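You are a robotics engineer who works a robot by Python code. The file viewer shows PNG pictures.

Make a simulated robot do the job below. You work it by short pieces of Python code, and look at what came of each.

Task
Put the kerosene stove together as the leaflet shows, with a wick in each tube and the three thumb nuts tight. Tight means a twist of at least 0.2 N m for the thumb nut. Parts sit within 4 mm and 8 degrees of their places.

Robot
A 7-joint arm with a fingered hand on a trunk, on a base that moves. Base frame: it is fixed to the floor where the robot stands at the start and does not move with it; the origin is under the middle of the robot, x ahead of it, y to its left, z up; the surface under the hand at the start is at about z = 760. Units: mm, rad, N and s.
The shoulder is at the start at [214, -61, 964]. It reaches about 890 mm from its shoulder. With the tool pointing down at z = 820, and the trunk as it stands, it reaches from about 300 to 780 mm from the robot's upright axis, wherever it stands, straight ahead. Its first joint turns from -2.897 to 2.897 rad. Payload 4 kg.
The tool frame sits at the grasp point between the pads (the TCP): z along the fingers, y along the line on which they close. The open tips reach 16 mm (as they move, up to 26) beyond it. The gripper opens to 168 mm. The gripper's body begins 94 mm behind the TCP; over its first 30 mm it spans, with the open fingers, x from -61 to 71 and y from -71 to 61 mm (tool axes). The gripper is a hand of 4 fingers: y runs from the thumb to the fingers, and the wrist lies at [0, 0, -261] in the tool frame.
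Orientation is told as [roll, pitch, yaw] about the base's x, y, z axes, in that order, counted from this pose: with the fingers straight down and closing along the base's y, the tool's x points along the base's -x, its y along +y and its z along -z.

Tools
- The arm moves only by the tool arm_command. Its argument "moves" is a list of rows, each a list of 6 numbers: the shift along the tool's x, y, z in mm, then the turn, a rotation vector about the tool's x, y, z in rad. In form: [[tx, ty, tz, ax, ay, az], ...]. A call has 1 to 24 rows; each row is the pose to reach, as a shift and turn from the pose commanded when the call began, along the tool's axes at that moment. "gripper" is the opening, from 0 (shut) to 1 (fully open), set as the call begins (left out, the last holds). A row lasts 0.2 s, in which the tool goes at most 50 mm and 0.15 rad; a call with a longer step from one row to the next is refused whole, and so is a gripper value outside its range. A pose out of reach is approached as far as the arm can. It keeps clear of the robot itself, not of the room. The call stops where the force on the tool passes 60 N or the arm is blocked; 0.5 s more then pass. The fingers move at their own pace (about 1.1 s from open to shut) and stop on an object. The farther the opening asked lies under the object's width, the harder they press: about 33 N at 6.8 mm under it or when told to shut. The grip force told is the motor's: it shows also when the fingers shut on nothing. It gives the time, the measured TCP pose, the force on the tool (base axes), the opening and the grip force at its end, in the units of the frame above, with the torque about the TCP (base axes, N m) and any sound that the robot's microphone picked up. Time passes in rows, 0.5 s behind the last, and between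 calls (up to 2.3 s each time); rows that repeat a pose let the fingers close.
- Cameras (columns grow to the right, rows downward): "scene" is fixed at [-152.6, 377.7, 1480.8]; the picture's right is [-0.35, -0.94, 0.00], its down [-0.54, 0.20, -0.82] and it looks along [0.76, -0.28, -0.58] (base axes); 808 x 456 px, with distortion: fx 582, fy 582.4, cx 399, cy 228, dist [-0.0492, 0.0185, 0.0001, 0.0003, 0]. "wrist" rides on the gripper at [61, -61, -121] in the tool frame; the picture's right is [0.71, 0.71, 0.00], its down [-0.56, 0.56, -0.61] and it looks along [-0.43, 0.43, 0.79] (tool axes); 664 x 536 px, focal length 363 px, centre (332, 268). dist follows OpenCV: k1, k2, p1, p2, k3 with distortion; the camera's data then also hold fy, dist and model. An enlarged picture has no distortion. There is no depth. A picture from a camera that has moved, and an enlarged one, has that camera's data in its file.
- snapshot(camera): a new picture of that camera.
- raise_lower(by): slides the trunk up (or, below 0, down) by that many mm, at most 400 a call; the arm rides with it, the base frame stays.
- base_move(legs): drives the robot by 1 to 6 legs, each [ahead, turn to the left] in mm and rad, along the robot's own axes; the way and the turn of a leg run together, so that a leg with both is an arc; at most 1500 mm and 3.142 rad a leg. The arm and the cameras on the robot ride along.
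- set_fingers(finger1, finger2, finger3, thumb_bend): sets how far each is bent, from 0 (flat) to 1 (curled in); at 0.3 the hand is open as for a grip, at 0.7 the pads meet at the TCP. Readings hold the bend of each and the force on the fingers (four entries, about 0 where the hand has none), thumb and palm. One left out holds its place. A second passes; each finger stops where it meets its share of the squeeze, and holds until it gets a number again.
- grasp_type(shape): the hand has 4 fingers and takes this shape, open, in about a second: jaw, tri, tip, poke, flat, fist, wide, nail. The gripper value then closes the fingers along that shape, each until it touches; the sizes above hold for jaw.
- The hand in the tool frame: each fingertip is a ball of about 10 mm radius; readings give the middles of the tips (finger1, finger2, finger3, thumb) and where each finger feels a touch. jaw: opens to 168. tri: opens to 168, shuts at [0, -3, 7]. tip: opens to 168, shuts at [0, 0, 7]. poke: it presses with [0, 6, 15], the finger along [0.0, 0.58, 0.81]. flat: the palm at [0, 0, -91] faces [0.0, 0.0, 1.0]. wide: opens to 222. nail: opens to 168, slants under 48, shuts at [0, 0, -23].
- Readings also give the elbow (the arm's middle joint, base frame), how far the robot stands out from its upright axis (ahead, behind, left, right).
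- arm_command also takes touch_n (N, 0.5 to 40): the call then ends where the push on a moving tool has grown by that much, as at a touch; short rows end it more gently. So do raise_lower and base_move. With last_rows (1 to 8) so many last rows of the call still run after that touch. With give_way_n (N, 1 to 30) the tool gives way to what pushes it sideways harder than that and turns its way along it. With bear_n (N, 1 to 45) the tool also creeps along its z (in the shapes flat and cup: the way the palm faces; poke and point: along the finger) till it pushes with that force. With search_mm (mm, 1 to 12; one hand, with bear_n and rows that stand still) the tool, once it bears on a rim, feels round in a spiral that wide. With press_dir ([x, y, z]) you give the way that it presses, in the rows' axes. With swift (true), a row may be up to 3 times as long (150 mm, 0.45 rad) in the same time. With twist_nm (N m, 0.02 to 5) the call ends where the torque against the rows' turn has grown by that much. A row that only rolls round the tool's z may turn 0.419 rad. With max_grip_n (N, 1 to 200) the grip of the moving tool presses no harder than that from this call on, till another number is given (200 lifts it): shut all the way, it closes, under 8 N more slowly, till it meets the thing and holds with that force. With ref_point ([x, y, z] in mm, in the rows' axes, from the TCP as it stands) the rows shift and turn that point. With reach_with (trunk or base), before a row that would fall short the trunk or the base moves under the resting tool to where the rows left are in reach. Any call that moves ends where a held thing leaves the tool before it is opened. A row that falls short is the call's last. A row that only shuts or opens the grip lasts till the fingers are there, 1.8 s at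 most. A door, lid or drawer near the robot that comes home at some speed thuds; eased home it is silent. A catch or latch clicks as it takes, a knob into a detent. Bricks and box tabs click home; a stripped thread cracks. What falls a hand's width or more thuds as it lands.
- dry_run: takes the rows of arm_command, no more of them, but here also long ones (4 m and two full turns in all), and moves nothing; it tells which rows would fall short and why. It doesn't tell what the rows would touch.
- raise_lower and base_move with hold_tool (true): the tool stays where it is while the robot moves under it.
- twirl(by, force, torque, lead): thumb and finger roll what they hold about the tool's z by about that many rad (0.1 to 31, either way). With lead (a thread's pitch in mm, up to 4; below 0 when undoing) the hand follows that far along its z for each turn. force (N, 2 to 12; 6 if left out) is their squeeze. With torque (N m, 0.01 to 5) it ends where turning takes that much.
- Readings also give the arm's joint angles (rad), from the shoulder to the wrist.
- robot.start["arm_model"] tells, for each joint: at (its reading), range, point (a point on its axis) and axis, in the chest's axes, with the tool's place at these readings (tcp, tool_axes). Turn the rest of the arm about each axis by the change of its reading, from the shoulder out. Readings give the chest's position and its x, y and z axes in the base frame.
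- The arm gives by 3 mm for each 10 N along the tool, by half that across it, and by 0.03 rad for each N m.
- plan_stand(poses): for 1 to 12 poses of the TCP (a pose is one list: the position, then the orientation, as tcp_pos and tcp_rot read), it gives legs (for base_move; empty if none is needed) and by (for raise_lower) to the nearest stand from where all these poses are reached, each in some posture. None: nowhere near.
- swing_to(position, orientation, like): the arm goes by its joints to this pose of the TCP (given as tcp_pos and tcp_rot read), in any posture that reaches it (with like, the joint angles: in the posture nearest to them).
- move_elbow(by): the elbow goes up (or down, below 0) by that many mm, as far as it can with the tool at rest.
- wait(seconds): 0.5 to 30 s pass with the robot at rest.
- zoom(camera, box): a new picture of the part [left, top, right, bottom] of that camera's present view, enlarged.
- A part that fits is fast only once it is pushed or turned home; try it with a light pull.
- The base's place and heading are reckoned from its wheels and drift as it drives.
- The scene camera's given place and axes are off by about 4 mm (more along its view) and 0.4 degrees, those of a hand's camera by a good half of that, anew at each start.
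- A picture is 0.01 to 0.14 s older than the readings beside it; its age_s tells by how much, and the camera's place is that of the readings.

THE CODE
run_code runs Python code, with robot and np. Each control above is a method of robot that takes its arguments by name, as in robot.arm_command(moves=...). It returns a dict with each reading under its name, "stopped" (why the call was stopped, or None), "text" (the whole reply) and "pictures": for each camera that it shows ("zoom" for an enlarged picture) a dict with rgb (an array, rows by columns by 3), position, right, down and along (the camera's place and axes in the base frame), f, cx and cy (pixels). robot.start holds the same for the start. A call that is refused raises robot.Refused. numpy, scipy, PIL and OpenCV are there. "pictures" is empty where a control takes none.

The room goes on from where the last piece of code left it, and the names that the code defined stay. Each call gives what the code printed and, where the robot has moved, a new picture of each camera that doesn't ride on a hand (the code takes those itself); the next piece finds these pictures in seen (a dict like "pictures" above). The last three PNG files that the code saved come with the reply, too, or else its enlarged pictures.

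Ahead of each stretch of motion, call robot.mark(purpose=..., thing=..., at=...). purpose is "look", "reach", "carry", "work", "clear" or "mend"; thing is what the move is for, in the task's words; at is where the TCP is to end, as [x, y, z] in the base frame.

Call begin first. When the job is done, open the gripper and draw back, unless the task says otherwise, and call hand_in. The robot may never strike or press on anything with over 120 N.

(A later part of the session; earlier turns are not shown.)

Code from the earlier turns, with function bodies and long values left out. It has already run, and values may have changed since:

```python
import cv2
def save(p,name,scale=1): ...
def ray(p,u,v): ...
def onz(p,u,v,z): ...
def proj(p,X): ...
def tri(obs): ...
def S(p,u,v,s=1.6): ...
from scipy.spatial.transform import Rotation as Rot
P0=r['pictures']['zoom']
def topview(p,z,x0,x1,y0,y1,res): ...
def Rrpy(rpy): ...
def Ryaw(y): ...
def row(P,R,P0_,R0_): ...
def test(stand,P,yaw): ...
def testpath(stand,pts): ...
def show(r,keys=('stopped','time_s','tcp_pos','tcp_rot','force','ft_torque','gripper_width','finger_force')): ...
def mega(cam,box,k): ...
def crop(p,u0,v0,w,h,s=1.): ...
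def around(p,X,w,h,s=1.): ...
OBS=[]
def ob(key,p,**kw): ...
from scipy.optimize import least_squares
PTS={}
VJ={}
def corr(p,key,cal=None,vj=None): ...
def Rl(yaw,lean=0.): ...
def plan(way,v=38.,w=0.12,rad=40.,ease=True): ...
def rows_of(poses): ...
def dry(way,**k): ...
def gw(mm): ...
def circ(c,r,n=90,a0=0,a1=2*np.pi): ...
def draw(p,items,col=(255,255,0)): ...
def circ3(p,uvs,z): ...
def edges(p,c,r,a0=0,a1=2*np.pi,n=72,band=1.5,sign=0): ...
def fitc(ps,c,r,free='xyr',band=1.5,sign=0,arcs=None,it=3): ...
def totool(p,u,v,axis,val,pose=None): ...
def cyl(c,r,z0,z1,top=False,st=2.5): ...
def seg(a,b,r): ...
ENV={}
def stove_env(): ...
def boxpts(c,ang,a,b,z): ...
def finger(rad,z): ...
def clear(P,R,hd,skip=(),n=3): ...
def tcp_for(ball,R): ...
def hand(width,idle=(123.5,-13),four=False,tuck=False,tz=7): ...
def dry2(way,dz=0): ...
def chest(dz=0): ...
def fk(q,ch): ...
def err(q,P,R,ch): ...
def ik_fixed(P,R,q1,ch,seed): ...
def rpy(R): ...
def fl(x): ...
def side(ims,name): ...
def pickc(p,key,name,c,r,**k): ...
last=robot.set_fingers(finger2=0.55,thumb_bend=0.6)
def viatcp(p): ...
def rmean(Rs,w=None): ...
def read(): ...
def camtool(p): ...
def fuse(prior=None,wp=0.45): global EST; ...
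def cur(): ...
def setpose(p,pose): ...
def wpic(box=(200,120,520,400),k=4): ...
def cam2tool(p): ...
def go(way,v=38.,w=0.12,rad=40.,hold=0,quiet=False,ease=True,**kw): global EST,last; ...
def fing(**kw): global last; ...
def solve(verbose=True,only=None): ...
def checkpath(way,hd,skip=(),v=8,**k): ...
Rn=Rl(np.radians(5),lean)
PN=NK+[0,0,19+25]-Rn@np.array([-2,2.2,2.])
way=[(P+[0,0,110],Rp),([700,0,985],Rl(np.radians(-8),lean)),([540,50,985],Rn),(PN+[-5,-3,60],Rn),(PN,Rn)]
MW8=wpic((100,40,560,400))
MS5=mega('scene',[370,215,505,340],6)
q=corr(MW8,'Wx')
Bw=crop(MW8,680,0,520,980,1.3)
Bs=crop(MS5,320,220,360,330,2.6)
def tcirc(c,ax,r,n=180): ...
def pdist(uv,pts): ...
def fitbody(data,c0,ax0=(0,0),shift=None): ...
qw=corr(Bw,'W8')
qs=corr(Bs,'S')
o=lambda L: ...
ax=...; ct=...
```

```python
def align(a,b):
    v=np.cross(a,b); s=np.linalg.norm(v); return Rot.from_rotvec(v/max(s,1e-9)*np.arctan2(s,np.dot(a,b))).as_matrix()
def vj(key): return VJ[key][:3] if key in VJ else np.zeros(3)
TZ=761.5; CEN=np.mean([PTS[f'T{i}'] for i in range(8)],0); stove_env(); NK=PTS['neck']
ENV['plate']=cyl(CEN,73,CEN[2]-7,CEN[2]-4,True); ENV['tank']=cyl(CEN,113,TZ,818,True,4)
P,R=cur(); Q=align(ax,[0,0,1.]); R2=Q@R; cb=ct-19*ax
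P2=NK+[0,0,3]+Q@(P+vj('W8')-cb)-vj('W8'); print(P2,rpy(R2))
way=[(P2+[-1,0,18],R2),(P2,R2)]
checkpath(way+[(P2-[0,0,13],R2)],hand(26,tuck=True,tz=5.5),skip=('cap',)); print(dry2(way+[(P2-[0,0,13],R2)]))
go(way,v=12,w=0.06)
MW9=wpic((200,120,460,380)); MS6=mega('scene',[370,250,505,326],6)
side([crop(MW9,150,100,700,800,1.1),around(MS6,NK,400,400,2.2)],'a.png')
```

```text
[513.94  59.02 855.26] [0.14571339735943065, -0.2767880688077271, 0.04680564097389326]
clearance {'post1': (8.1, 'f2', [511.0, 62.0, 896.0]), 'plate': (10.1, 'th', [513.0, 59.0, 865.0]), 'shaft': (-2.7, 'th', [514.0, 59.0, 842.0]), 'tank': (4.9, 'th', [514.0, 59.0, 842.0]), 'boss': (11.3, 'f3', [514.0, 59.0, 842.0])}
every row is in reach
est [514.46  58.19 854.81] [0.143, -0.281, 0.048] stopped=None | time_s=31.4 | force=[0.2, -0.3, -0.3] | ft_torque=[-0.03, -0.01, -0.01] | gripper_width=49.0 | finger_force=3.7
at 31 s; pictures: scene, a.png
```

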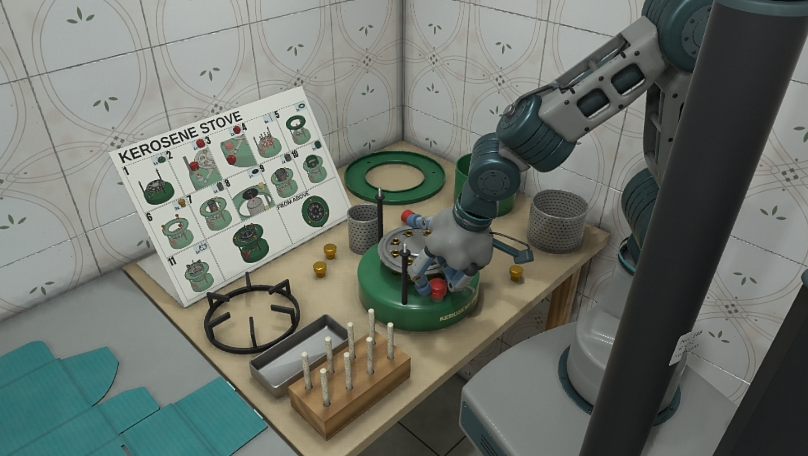

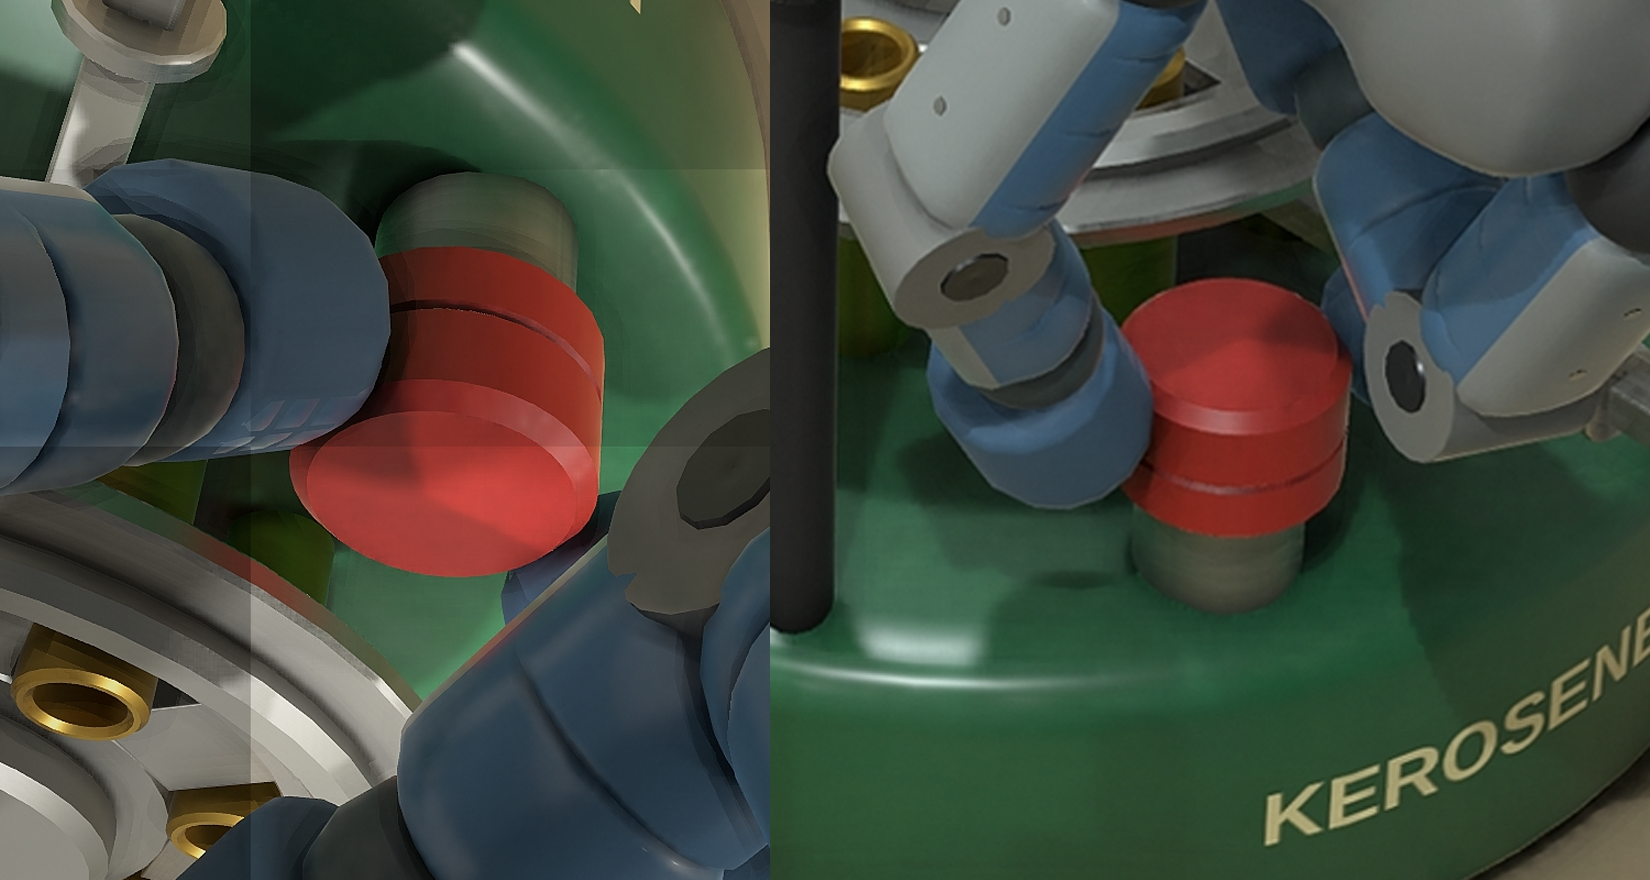

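```python
Bw=crop(MW9,150,100,700,800,1.1); Bs=around(MS6,NK,400,400,2.2)
qw=corr(Bw,'Wx'); qs=corr(Bs,'S'); print(proj(qw,PTS['T4']),proj(qw,PTS['T3']))
o=lambda L:[(u-770,v) for u,v in L]
ct,ax=fitbody([(qw,0,12.75,[(307,478),(420,411),(470,576),(360,548),(530,445),(574,515)]),(qw,2,14.7,[(290,468),(440,379),(550,418),(598,495)]),(qw,19,14.7,[(385,254),(450,246),(530,265),(590,315)]),
 (qs,0,12.75,o([(1240,278),(1225,410),(1170,396),(1310,385),(1337,345),(1170,296)])),(qs,2,14.7,o([(1230,434),(1170,421),(1320,408)])),(qs,19,14.7,o([(1235,537),(1160,520),(1300,522),(1335,495)]))],cur()[0],shift=qw)
print('bottom',ct-19*ax,'neck',NK)
side([draw(p,[tcirc(ct-ax*h,ax,r,40) for h,r in ((0,12.75),(2,14.7),(19,14.7))]+[circ(NK-[0,0,13.5],10.6,40),PTS['T4']]) for p in (qw,qs)],'a.png')
```

```text
[ 74.41 700.17] [220.84 835.63]
top [515.68  62.23 853.12] axis [0.005, 0.009, 1.0] shift [-0.04 -0.41  0.07] rms 0.22
bottom [515.59  62.06 834.12] neck [516.19  62.63 831.52]
at 31 s; pictures: a.png
```

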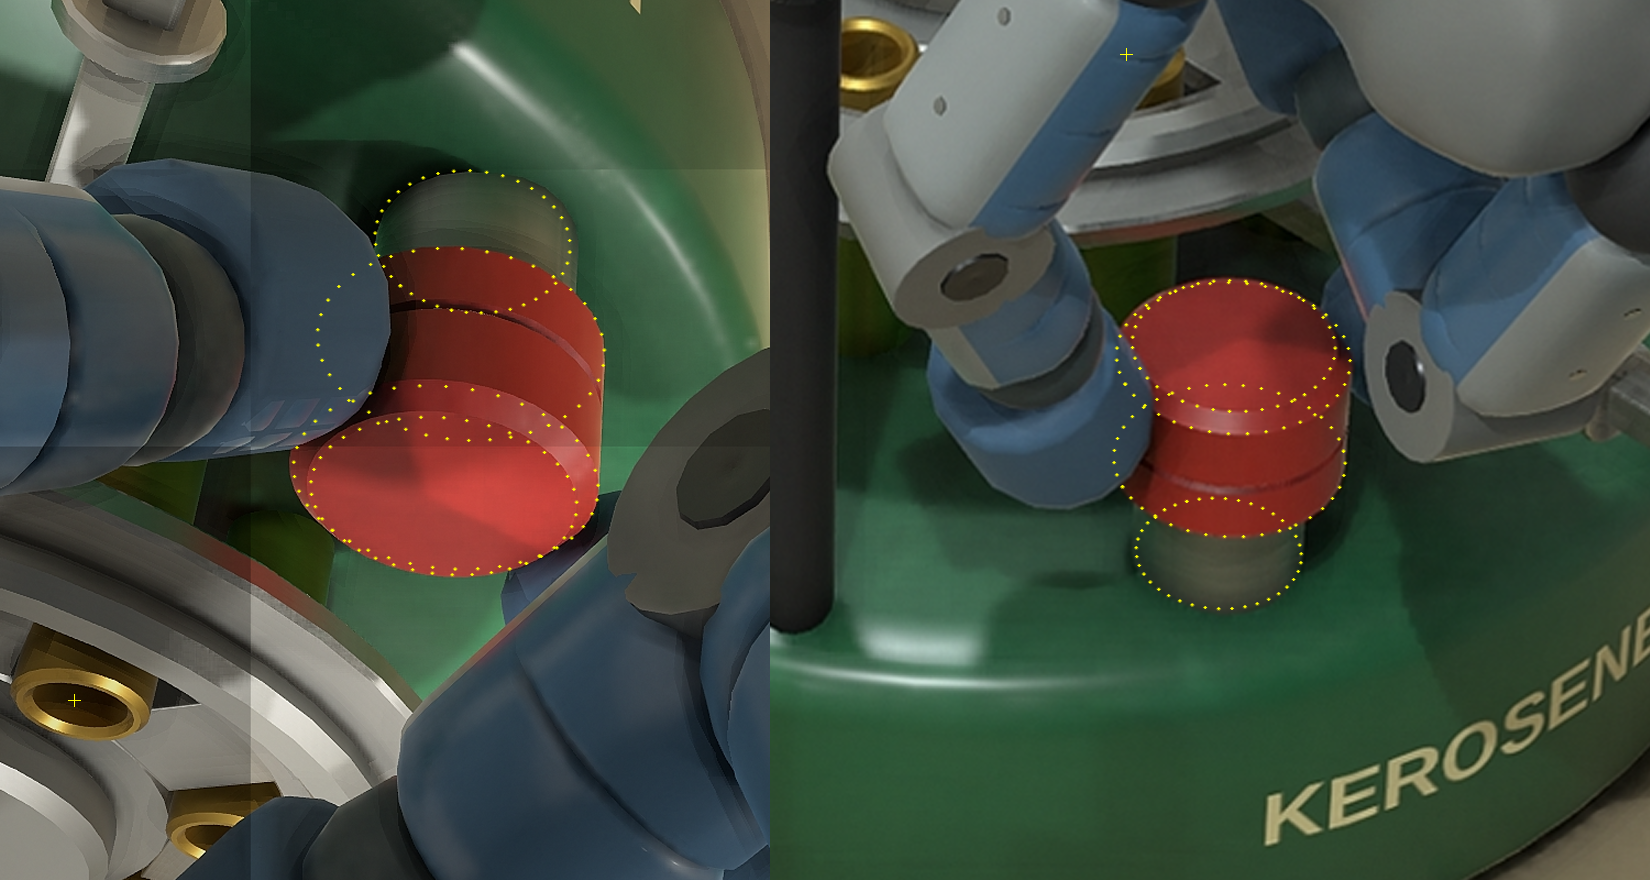

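```python
P,R=cur(); P1_=P+[0.5,0.6,0]
go([(P1_-[0,0,1],R),(P1_-[0,0,15],R)],v=2.0,rad=1,ease=False,touch_n=2.5); print(last['text'])
def look2(X,wbox=(200,120,460,380),w=400,h=400,s=2.2,name='a.png',items=None):
    global Bw,Bs
    mw=wpic(wbox); u,v=proj(P0,X); u=(u-P0['cx'])*582/P0['f']+399; v=(v-P0['cy'])*582/P0['f']+228
    ms=mega('scene',[u-w/12-6,v-h/12-6,u+w/12+6,v+h/12+6],6)
    Bw=crop(mw,0,0,mw['rgb'].shape[1],mw['rgb'].shape[0],min(1.2,800/mw['rgb'].shape[1])); uv=proj(corr(ms,'S'),X); Bs=crop(ms,uv[0]-w/2,uv[1]-h/2,w,h,s)
    ims=[Bw,Bs] if items is None else [draw(corr(Bw,'Wx'),items),draw(corr(Bs,'S'),items)]
    print('split',side(ims,name)[1]); return mw,ms
look2(NK);
```

```text
est [515.53  59.16 845.63] [0.143, -0.28, 0.048] stopped=stopped in row 6: the force on the tool changed by as much as was asked; the commanded pose now lies on the row's line, as far along as the tool got | time_s=33.2 | force=[0.0, -0.3, 1.0] | ft_torque=[-0.03, -0.03, -0.01] | gripper_width=49.0 | finger_force=4.5
time_s: 33.2
tcp_pos: [515.9, 58.4, 845.4]
tcp_rot: [0.142, -0.28, 0.049]
force: [0.0, -0.3, 1.0]
ft_torque: [-0.03, -0.03, -0.01]
gripper_width: 49.0
finger_force: 4.5
shape: fingers
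bend: [1.0, 0.63, 0.04, 0.63]
finger forces: [0.1, 4.4, 0.0, 0.1, 4.9, 0.1]
fingertips: [[-23.3, 0.0, -53.0], [0.3, 24.1, 6.8], [-124.4, 1.1, -13.3], [-0.8, -19.7, 3.5]]
touch: [-, [-0.4, 17.5, 5.3], -, [-0.5, -12.8, 4.4]]
joint angles: [1.066, -2.068, 0.084, 2.421, 0.195, 0.372, -0.59]
elbow: [349.1, -156.1, 1303.3]
joints allow a turn about the tool's z of: [3.665, -2.443]
trunk travel left (down, up): [-527.0, 63.0]
robot x, y, heading: [171.2, -85.5, 0.14]
stands out: [494.0, 263.0, 267.0, 267.0]
chest position: [165.7, -85.0, 1043.7]
chest axes: [[0.99, 0.1408, 0.0001], [-0.1408, 0.99, 0.0], [-0.0001, 0.0, 1.0]]
stopped in row 6: the force on the tool changed by as much as was asked; the commanded pose now lies on the row's line, as far along as the tool got
split 800
at 33 s; pictures: scene, a.png
```

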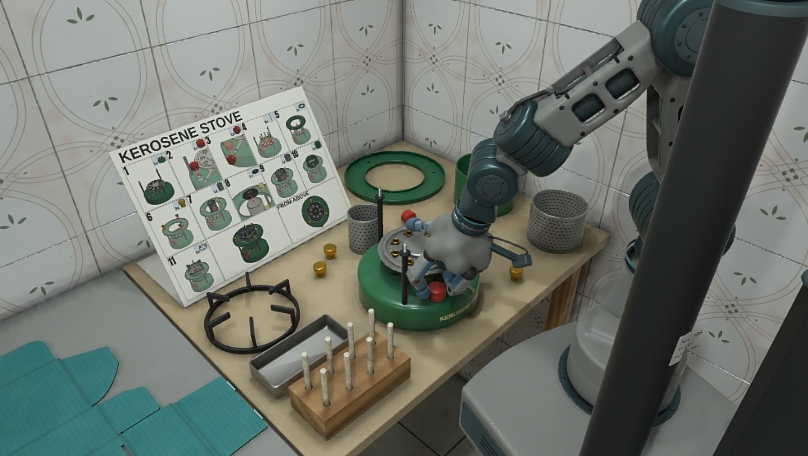

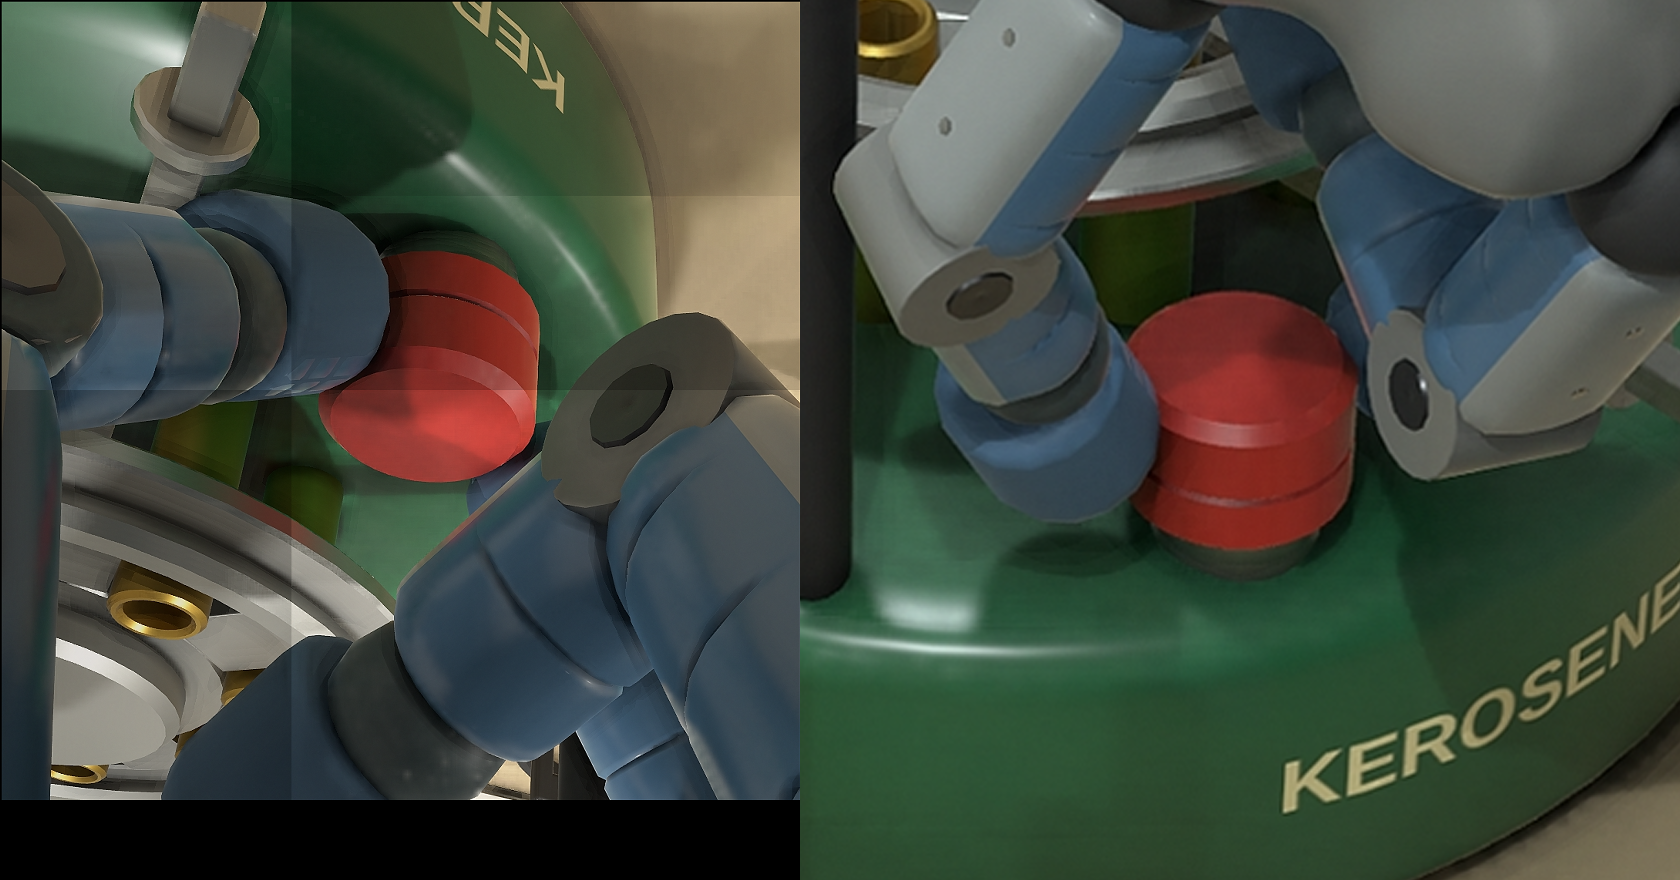

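```python
robot.mark(purpose='work',thing='filler cap',at=fl(cur()[0]-[0,0,2]))
P,R=cur()
go([(P-[0,0,6],R)],v=1.0,ease=False,touch_n=7); print(last['fingertips'],last['finger forces'],last['touch'],last.get('sound'))
look2(NK);
```

```text
est [515.36  59.03 840.98] [0.144, -0.284, 0.047] stopped=None | time_s=34.8 | force=[-0.2, -0.9, 6.6] | ft_torque=[-0.03, 0.0, -0.02] | gripper_width=48.8 | finger_force=5.6
[[-23.3, 0.0, -53.0], [0.3, 24.1, 6.8], [-124.4, 1.1, -13.3], [-0.8, -19.7, 3.5]] [0.1, 5.2, 0.0, 0.0, 6.6, 0.0] [None, [0.9, 17.0, 6.4], None, [0.0, -13.6, 3.7]] None
split 800
at 35 s; pictures: scene, a.png
```

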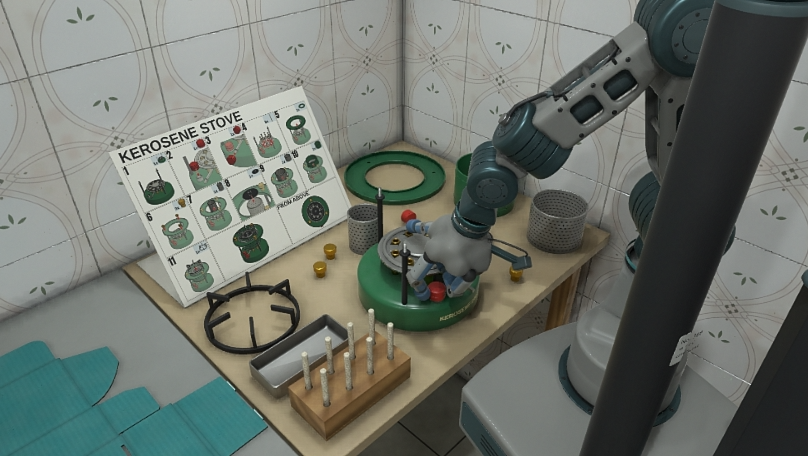

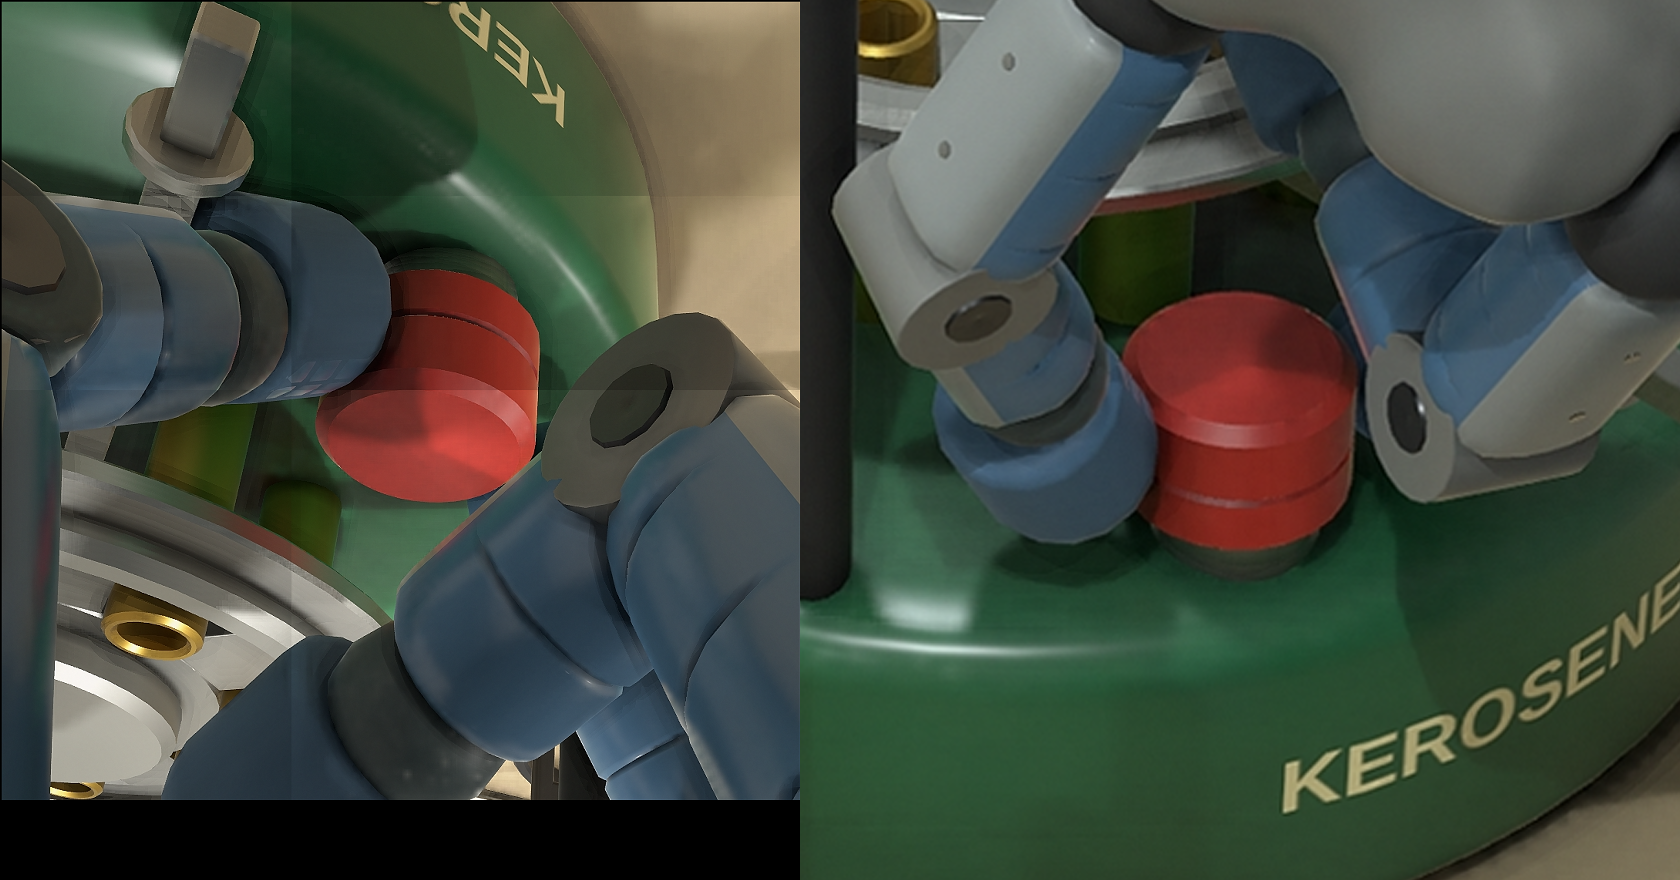

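```python
Lp=np.array([PTS[k] for k in ('L0','L1','L2','L3')]); ex=(PTS['L3']-PTS['L2']); ex[2]=0; ex/=np.linalg.norm(ex); ey=PTS['L1']-(PTS['L2']+PTS['L3'])/2; ey-=ex*(ey@ex); ey/=np.linalg.norm(ey); print(ex,ey)
ML=corr(mega('scene',[105,85,350,310],6),'S')
def leaf(x0,x1,y0,y1,res,p=None):
    p=p or ML
    xs=np.arange(x0,x1,res); ys=np.arange(y1,y0,-res); YY,XX=np.meshgrid(ys,xs,indexing='ij')
    uv=proj(p,PTS['L0']+XX.reshape(-1,1)*ex+YY.reshape(-1,1)*ey).reshape(*XX.shape,2).astype(np.float32)
    return cv2.remap(p['rgb'],uv[...,0],uv[...,1],cv2.INTER_CUBIC)
save(leaf(-380,100,-60,290,0.32),'a.png'); save(leaf(-280,-90,130,240,0.12),'b.png')
```

```text
[ 0.44 -0.9   0.  ] [0.44 0.22 0.87]
at 35 s; pictures: a.png, b.png
```

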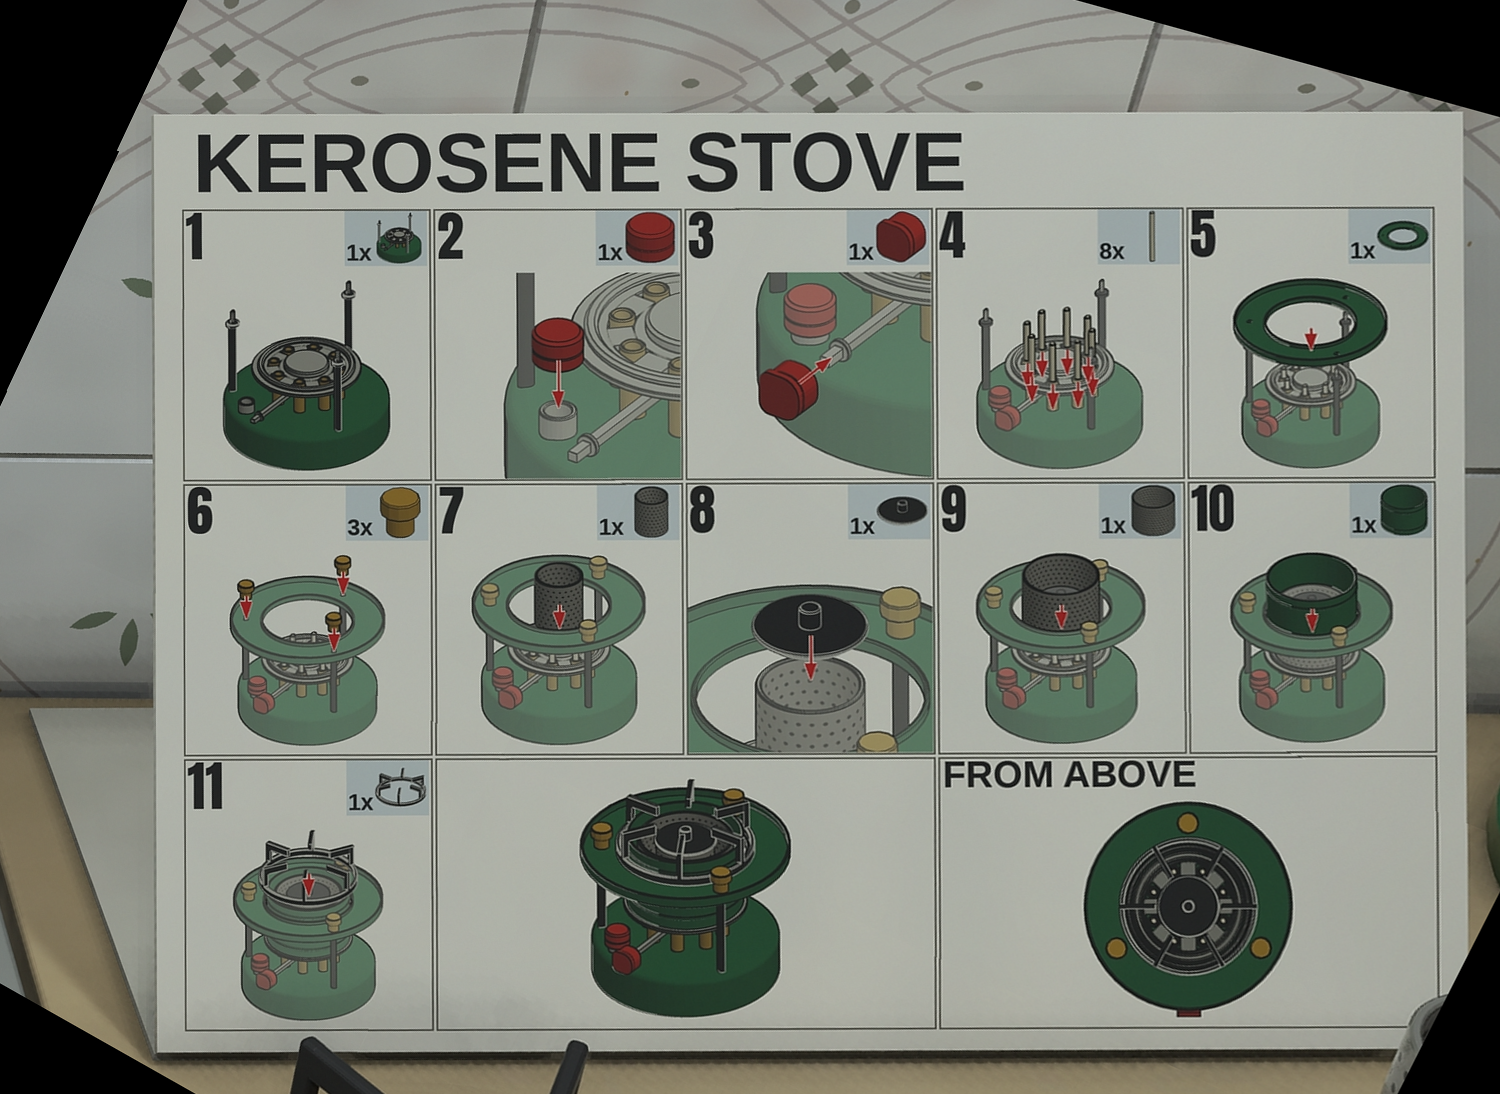

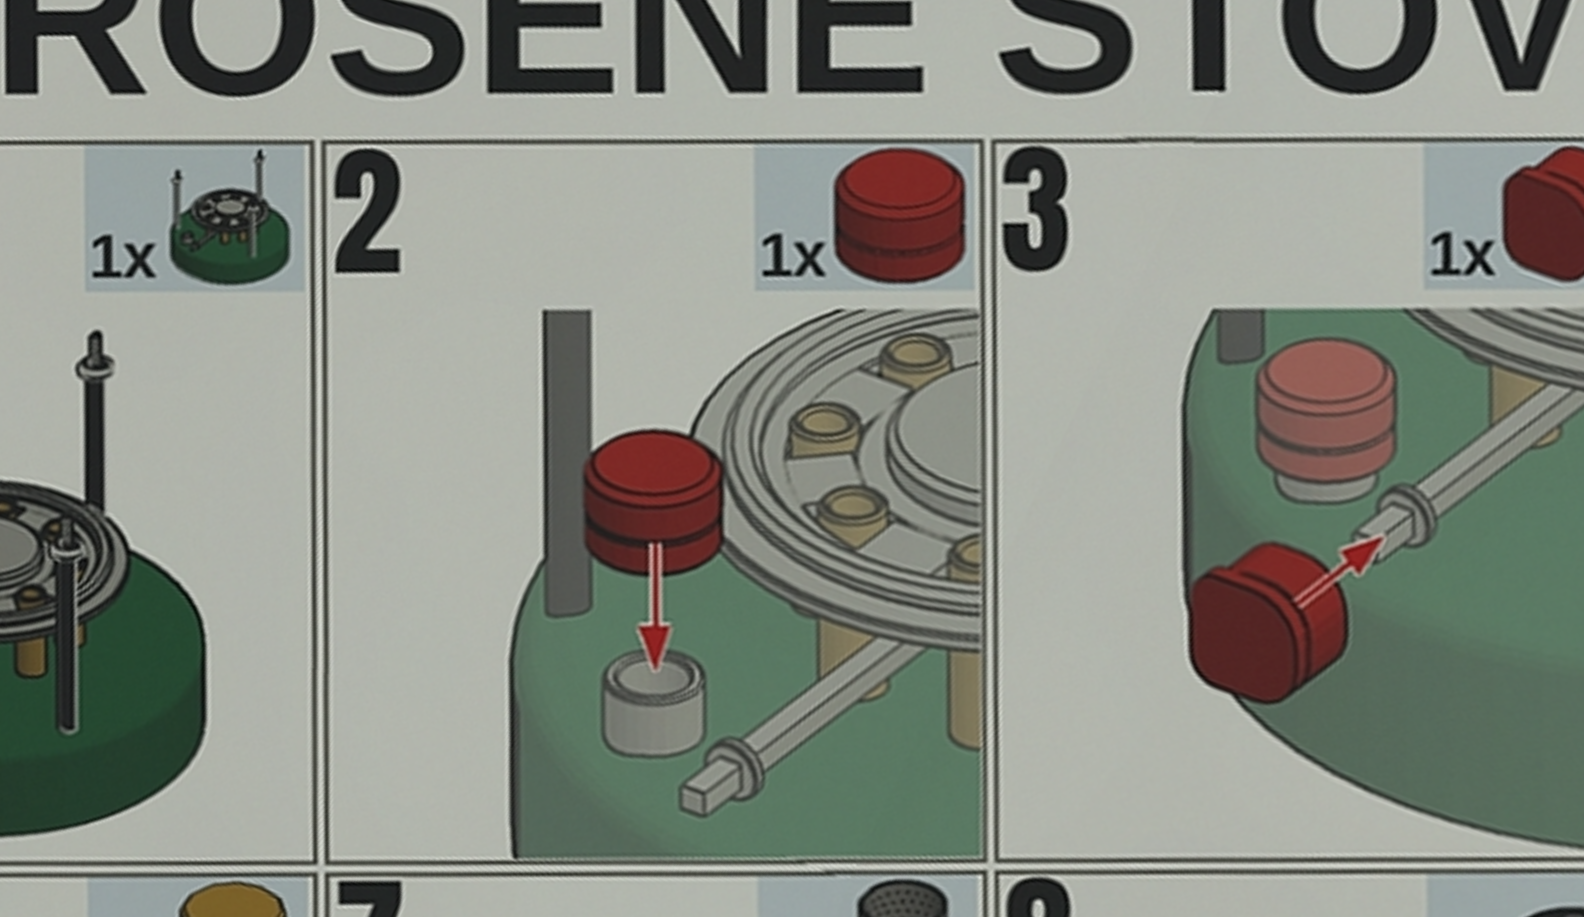

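```python
P,R=cur()
go([(P+[0,0,4],R)],v=1.5,ease=False,hold=2); print(last['text'].split('gripper_width')[0])
look2(NK);
```

```text
est [515.26  58.96 844.59] [0.144, -0.281, 0.048] stopped=None | time_s=35.9 | force=[0.9, 0.4, -0.3] | ft_torque=[0.0, -0.01, 0.03] | gripper_width=48.9 | finger_force=3.9
time_s: 35.9
tcp_pos: [515.0, 58.7, 844.6]
tcp_rot: [0.143, -0.282, 0.048]
force: [0.9, 0.4, -0.3]
mean force: [-0.31, 0.36, 0.22]
ft_torque: [0.0, -0.01, 0.03]

split 800
at 36 s; pictures: scene, a.png
```

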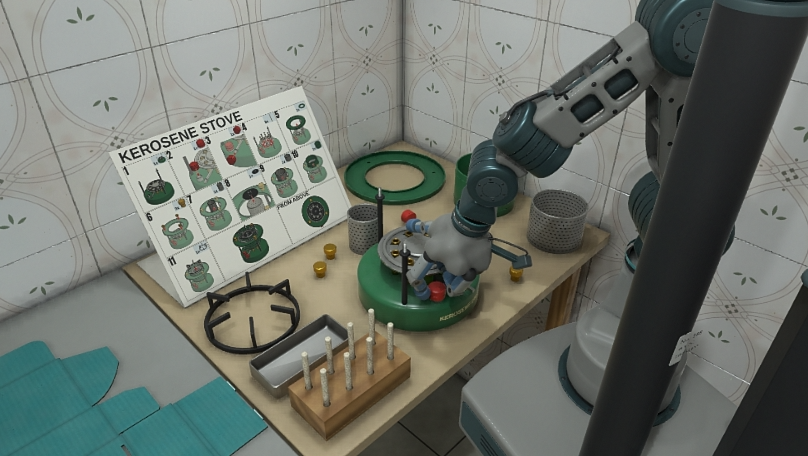

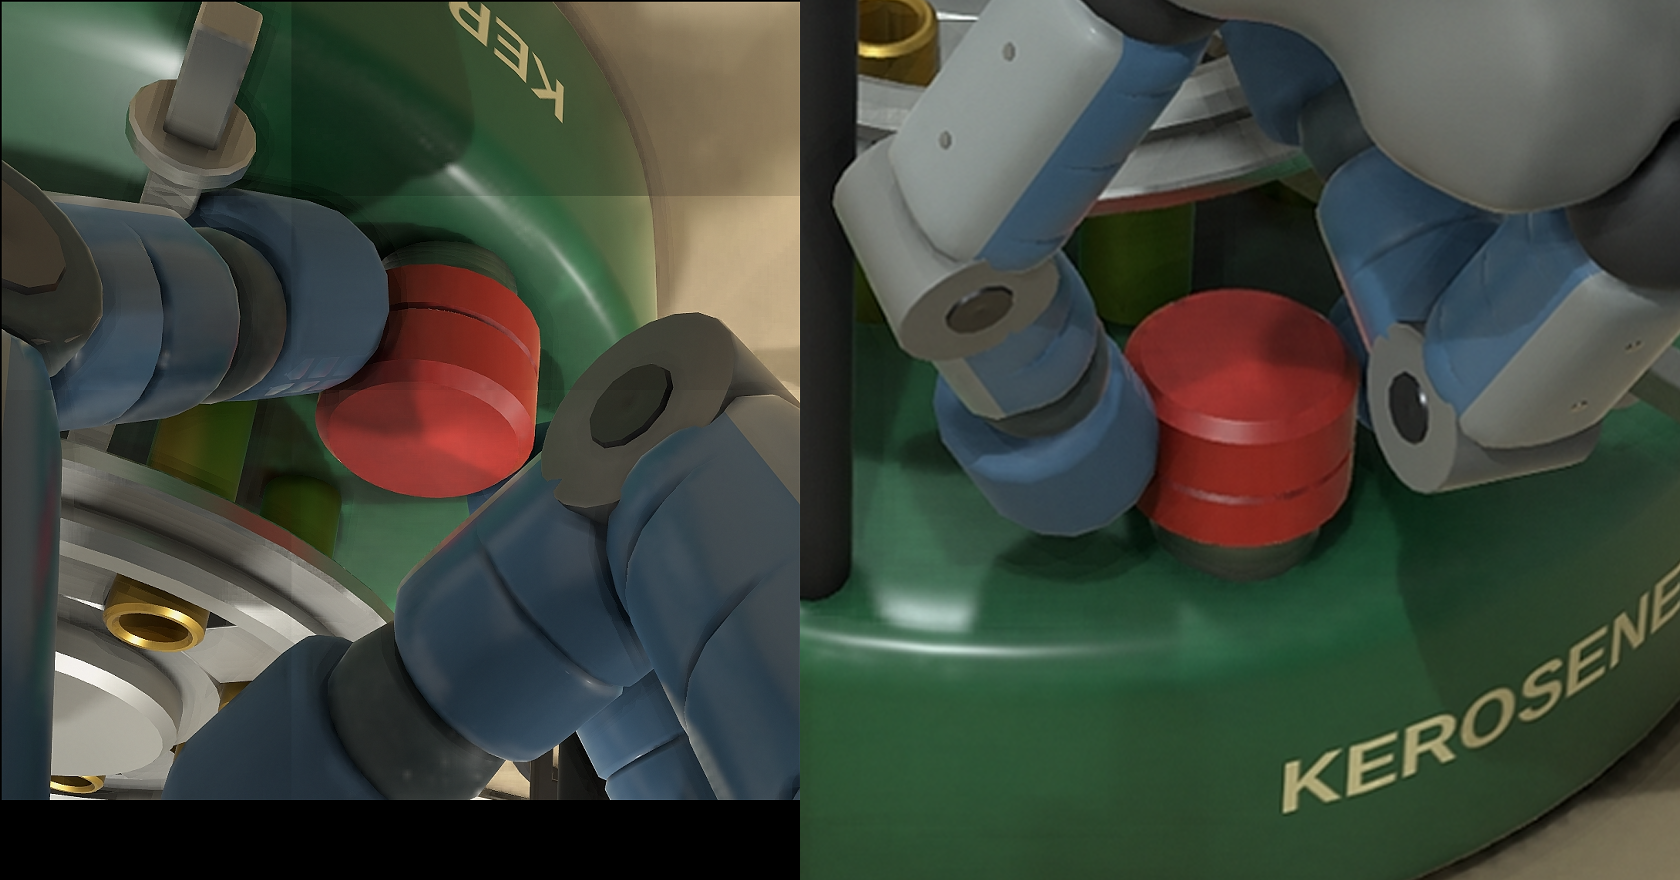

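```python
fing(finger2=0.66,thumb_bend=0.648)
P,R=cur()
go([(P-[0,0,7],R)],v=1.2,ease=False,touch_n=15); print(last['text'].split('joint angles')[0])
look2(NK);
```

```text
bend [1.0, 0.64, 0.04, 0.62] tips [[-23.3, 0.0, -53.0], [0.6, 21.7, 7.9], [-124.4, 1.1, -13.3], [0.8, -22.6, 4.8]] F [0.0, 3.7, 0.0, 0.0, 2.7, 0.0] touch [None, [0.9, 13.8, 6.3], None, [-0.5, -15.6, 5.6]] force [-0.7, 1.4, 1.5]
est [514.84  60.38 843.69] [0.138, -0.288, 0.049] stopped=None | time_s=39.0 | force=[-2.5, 2.3, 15.5] | ft_torque=[-0.56, -0.05, -0.15] | gripper_width=53.1 | finger_force=12.4
time_s: 39.0
tcp_pos: [514.1, 60.1, 843.8]
tcp_rot: [0.138, -0.29, 0.048]
force: [-2.5, 2.3, 15.5]
ft_torque: [-0.56, -0.05, -0.15]
gripper_width: 53.1
finger_force: 12.4
shape: fingers
bend: [1.0, 0.64, 0.04, 0.63]
finger forces: [0.0, 7.2, 0.1, 0.0, 17.9, 0.1]
fingertips: [[-23.3, 0.0, -53.0], [0.3, 20.0, 9.0], [-124.4, 1.1, -13.3], [0.1, -24.2, 6.4]]
touch: [-, [1.6, 13.2, 8.9], -, [0.7, -42.2, -4.1]]

split 800
at 39 s; pictures: scene, a.png
```

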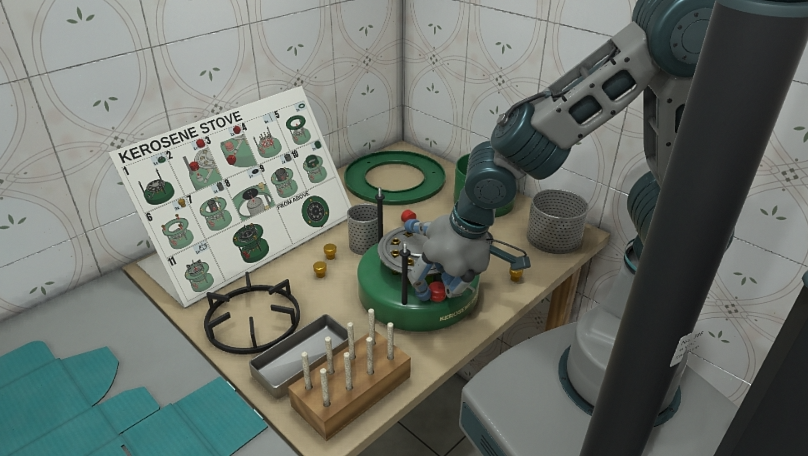

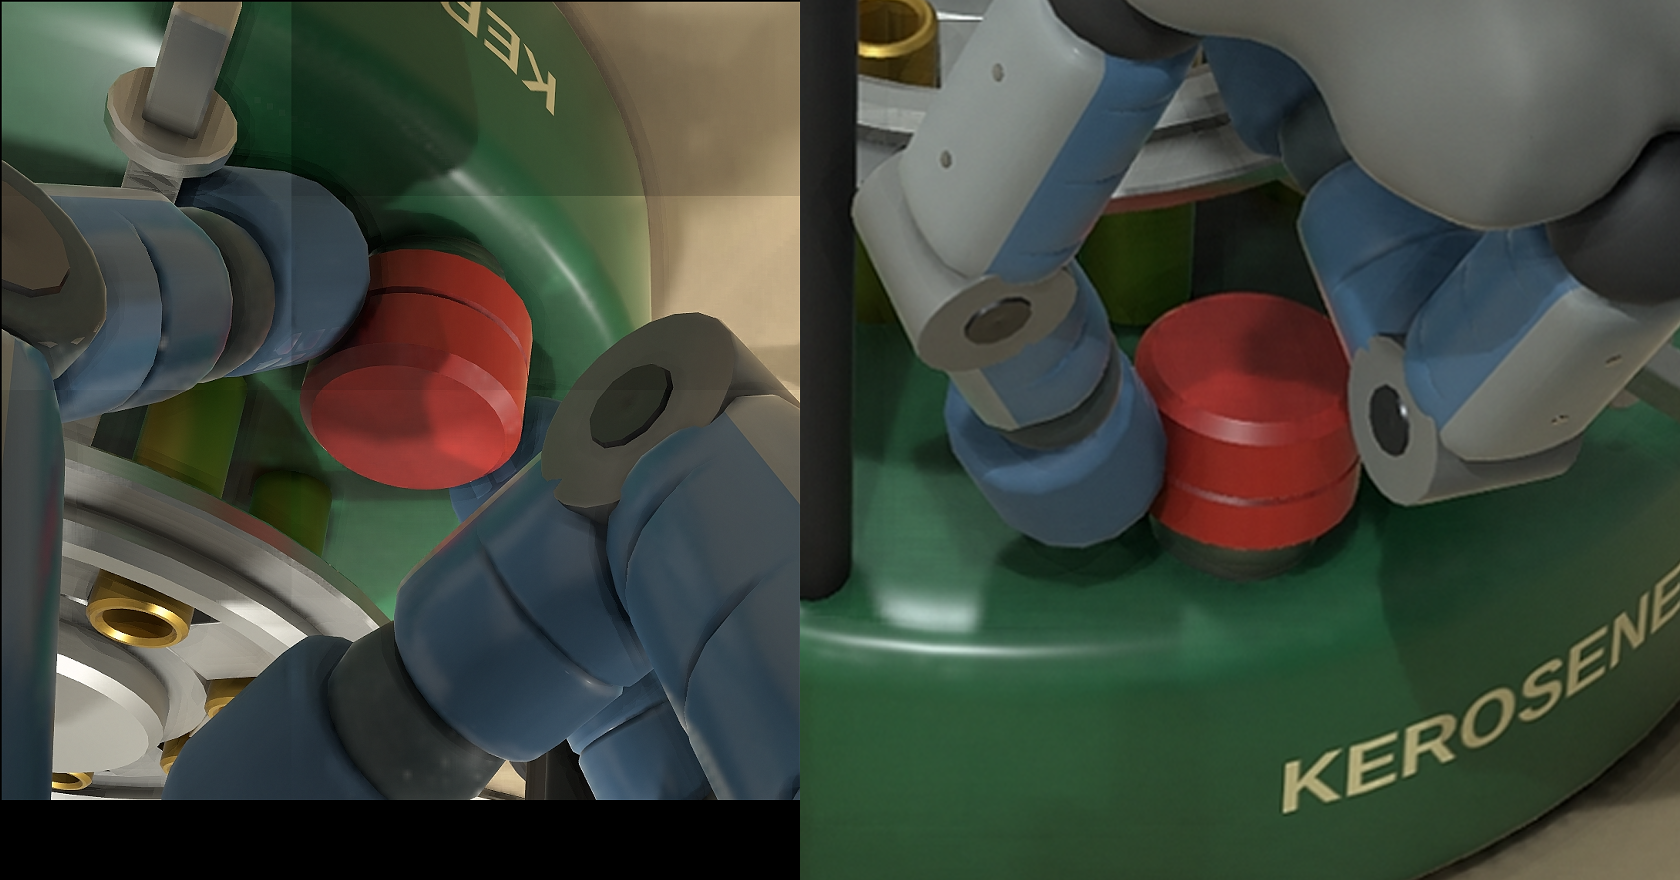

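```python
P,R=cur()
go([(P+[0,0,6],R)],v=4,ease=False); print(last['finger forces'],last['touch'])
fing(finger2=0.6,thumb_bend=0.61)
P,R=cur(); R3=Rl(np.radians(5),0.22)@Rot.from_rotvec([-0.05,0,0]).as_matrix(); print(rpy(R3))
ctop=NK+[0,0,12.5]; Pp=ctop+[0,0,10]-R3@np.array([0,-1.5,7.])
way=[(P+[-2,0,14],R),(Pp+[0,0,5],R3)]
checkpath(way+[(Pp-[0,0,3],R3)],hand(38,tuck=True),skip=('cap',))
go(way,v=12,w=0.06)
fing(finger2=0.7,thumb_bend=0.7)
look2(NK);
```

```text
est [515.05  61.65 844.34] [0.143, -0.284, 0.049] stopped=None | time_s=39.9 | force=[-1.2, 1.8, 4.5] | ft_torque=[-0.06, -0.03, -0.02] | gripper_width=53.9 | finger_force=5.1
[0.0, 2.6, 0.0, 0.0, 7.1, 0.1] [None, [1.1, 12.7, 9.1], None, [0.4, -24.1, 4.4]]
bend [1.0, 0.6, 0.04, 0.65] tips [[-23.3, 0.0, -53.0], [0.0, 30.2, 8.0], [-124.4, 1.1, -13.3], [0.0, -24.5, 10.6]] F [0.1, 0.0, 0.0, 0.1, 8.4, 0.0] touch [None, None, None, [0.6, -42.6, -2.3]] force [-2.8, 4.7, 4.6]
[0.05, -0.21999999999999997, 0.08726646259971647]
clearance {'shaft': (-0.9, 'th', [514.0, 62.0, 852.0]), 'post1': (6.9, 'f2', [515.0, 64.0, 858.0]), 'tank': (12.1, 'th', [514.0, 62.0, 852.0]), 'plate': (8.6, 'th', [515.0, 64.0, 864.0])}
est [515.66  60.23 865.23] [0.052, -0.217, 0.086] stopped=None | time_s=42.8 | force=[-0.9, 0.5, -0.4] | ft_torque=[-0.01, 0.02, 0.0] | gripper_width=60.1 | finger_force=0.0
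bend [1.0, 0.69, 0.04, 0.7] tips [[-23.3, 0.0, -53.0], [0.4, 11.5, 7.3], [-124.4, 1.1, -13.3], [0.5, -10.1, 7.4]] F [0.0, 0.1, 0.0, 0.1, 0.0, 0.0] touch None force [-0.3, 0.1, -0.6]
split 800
at 44 s; pictures: scene, a.png
```

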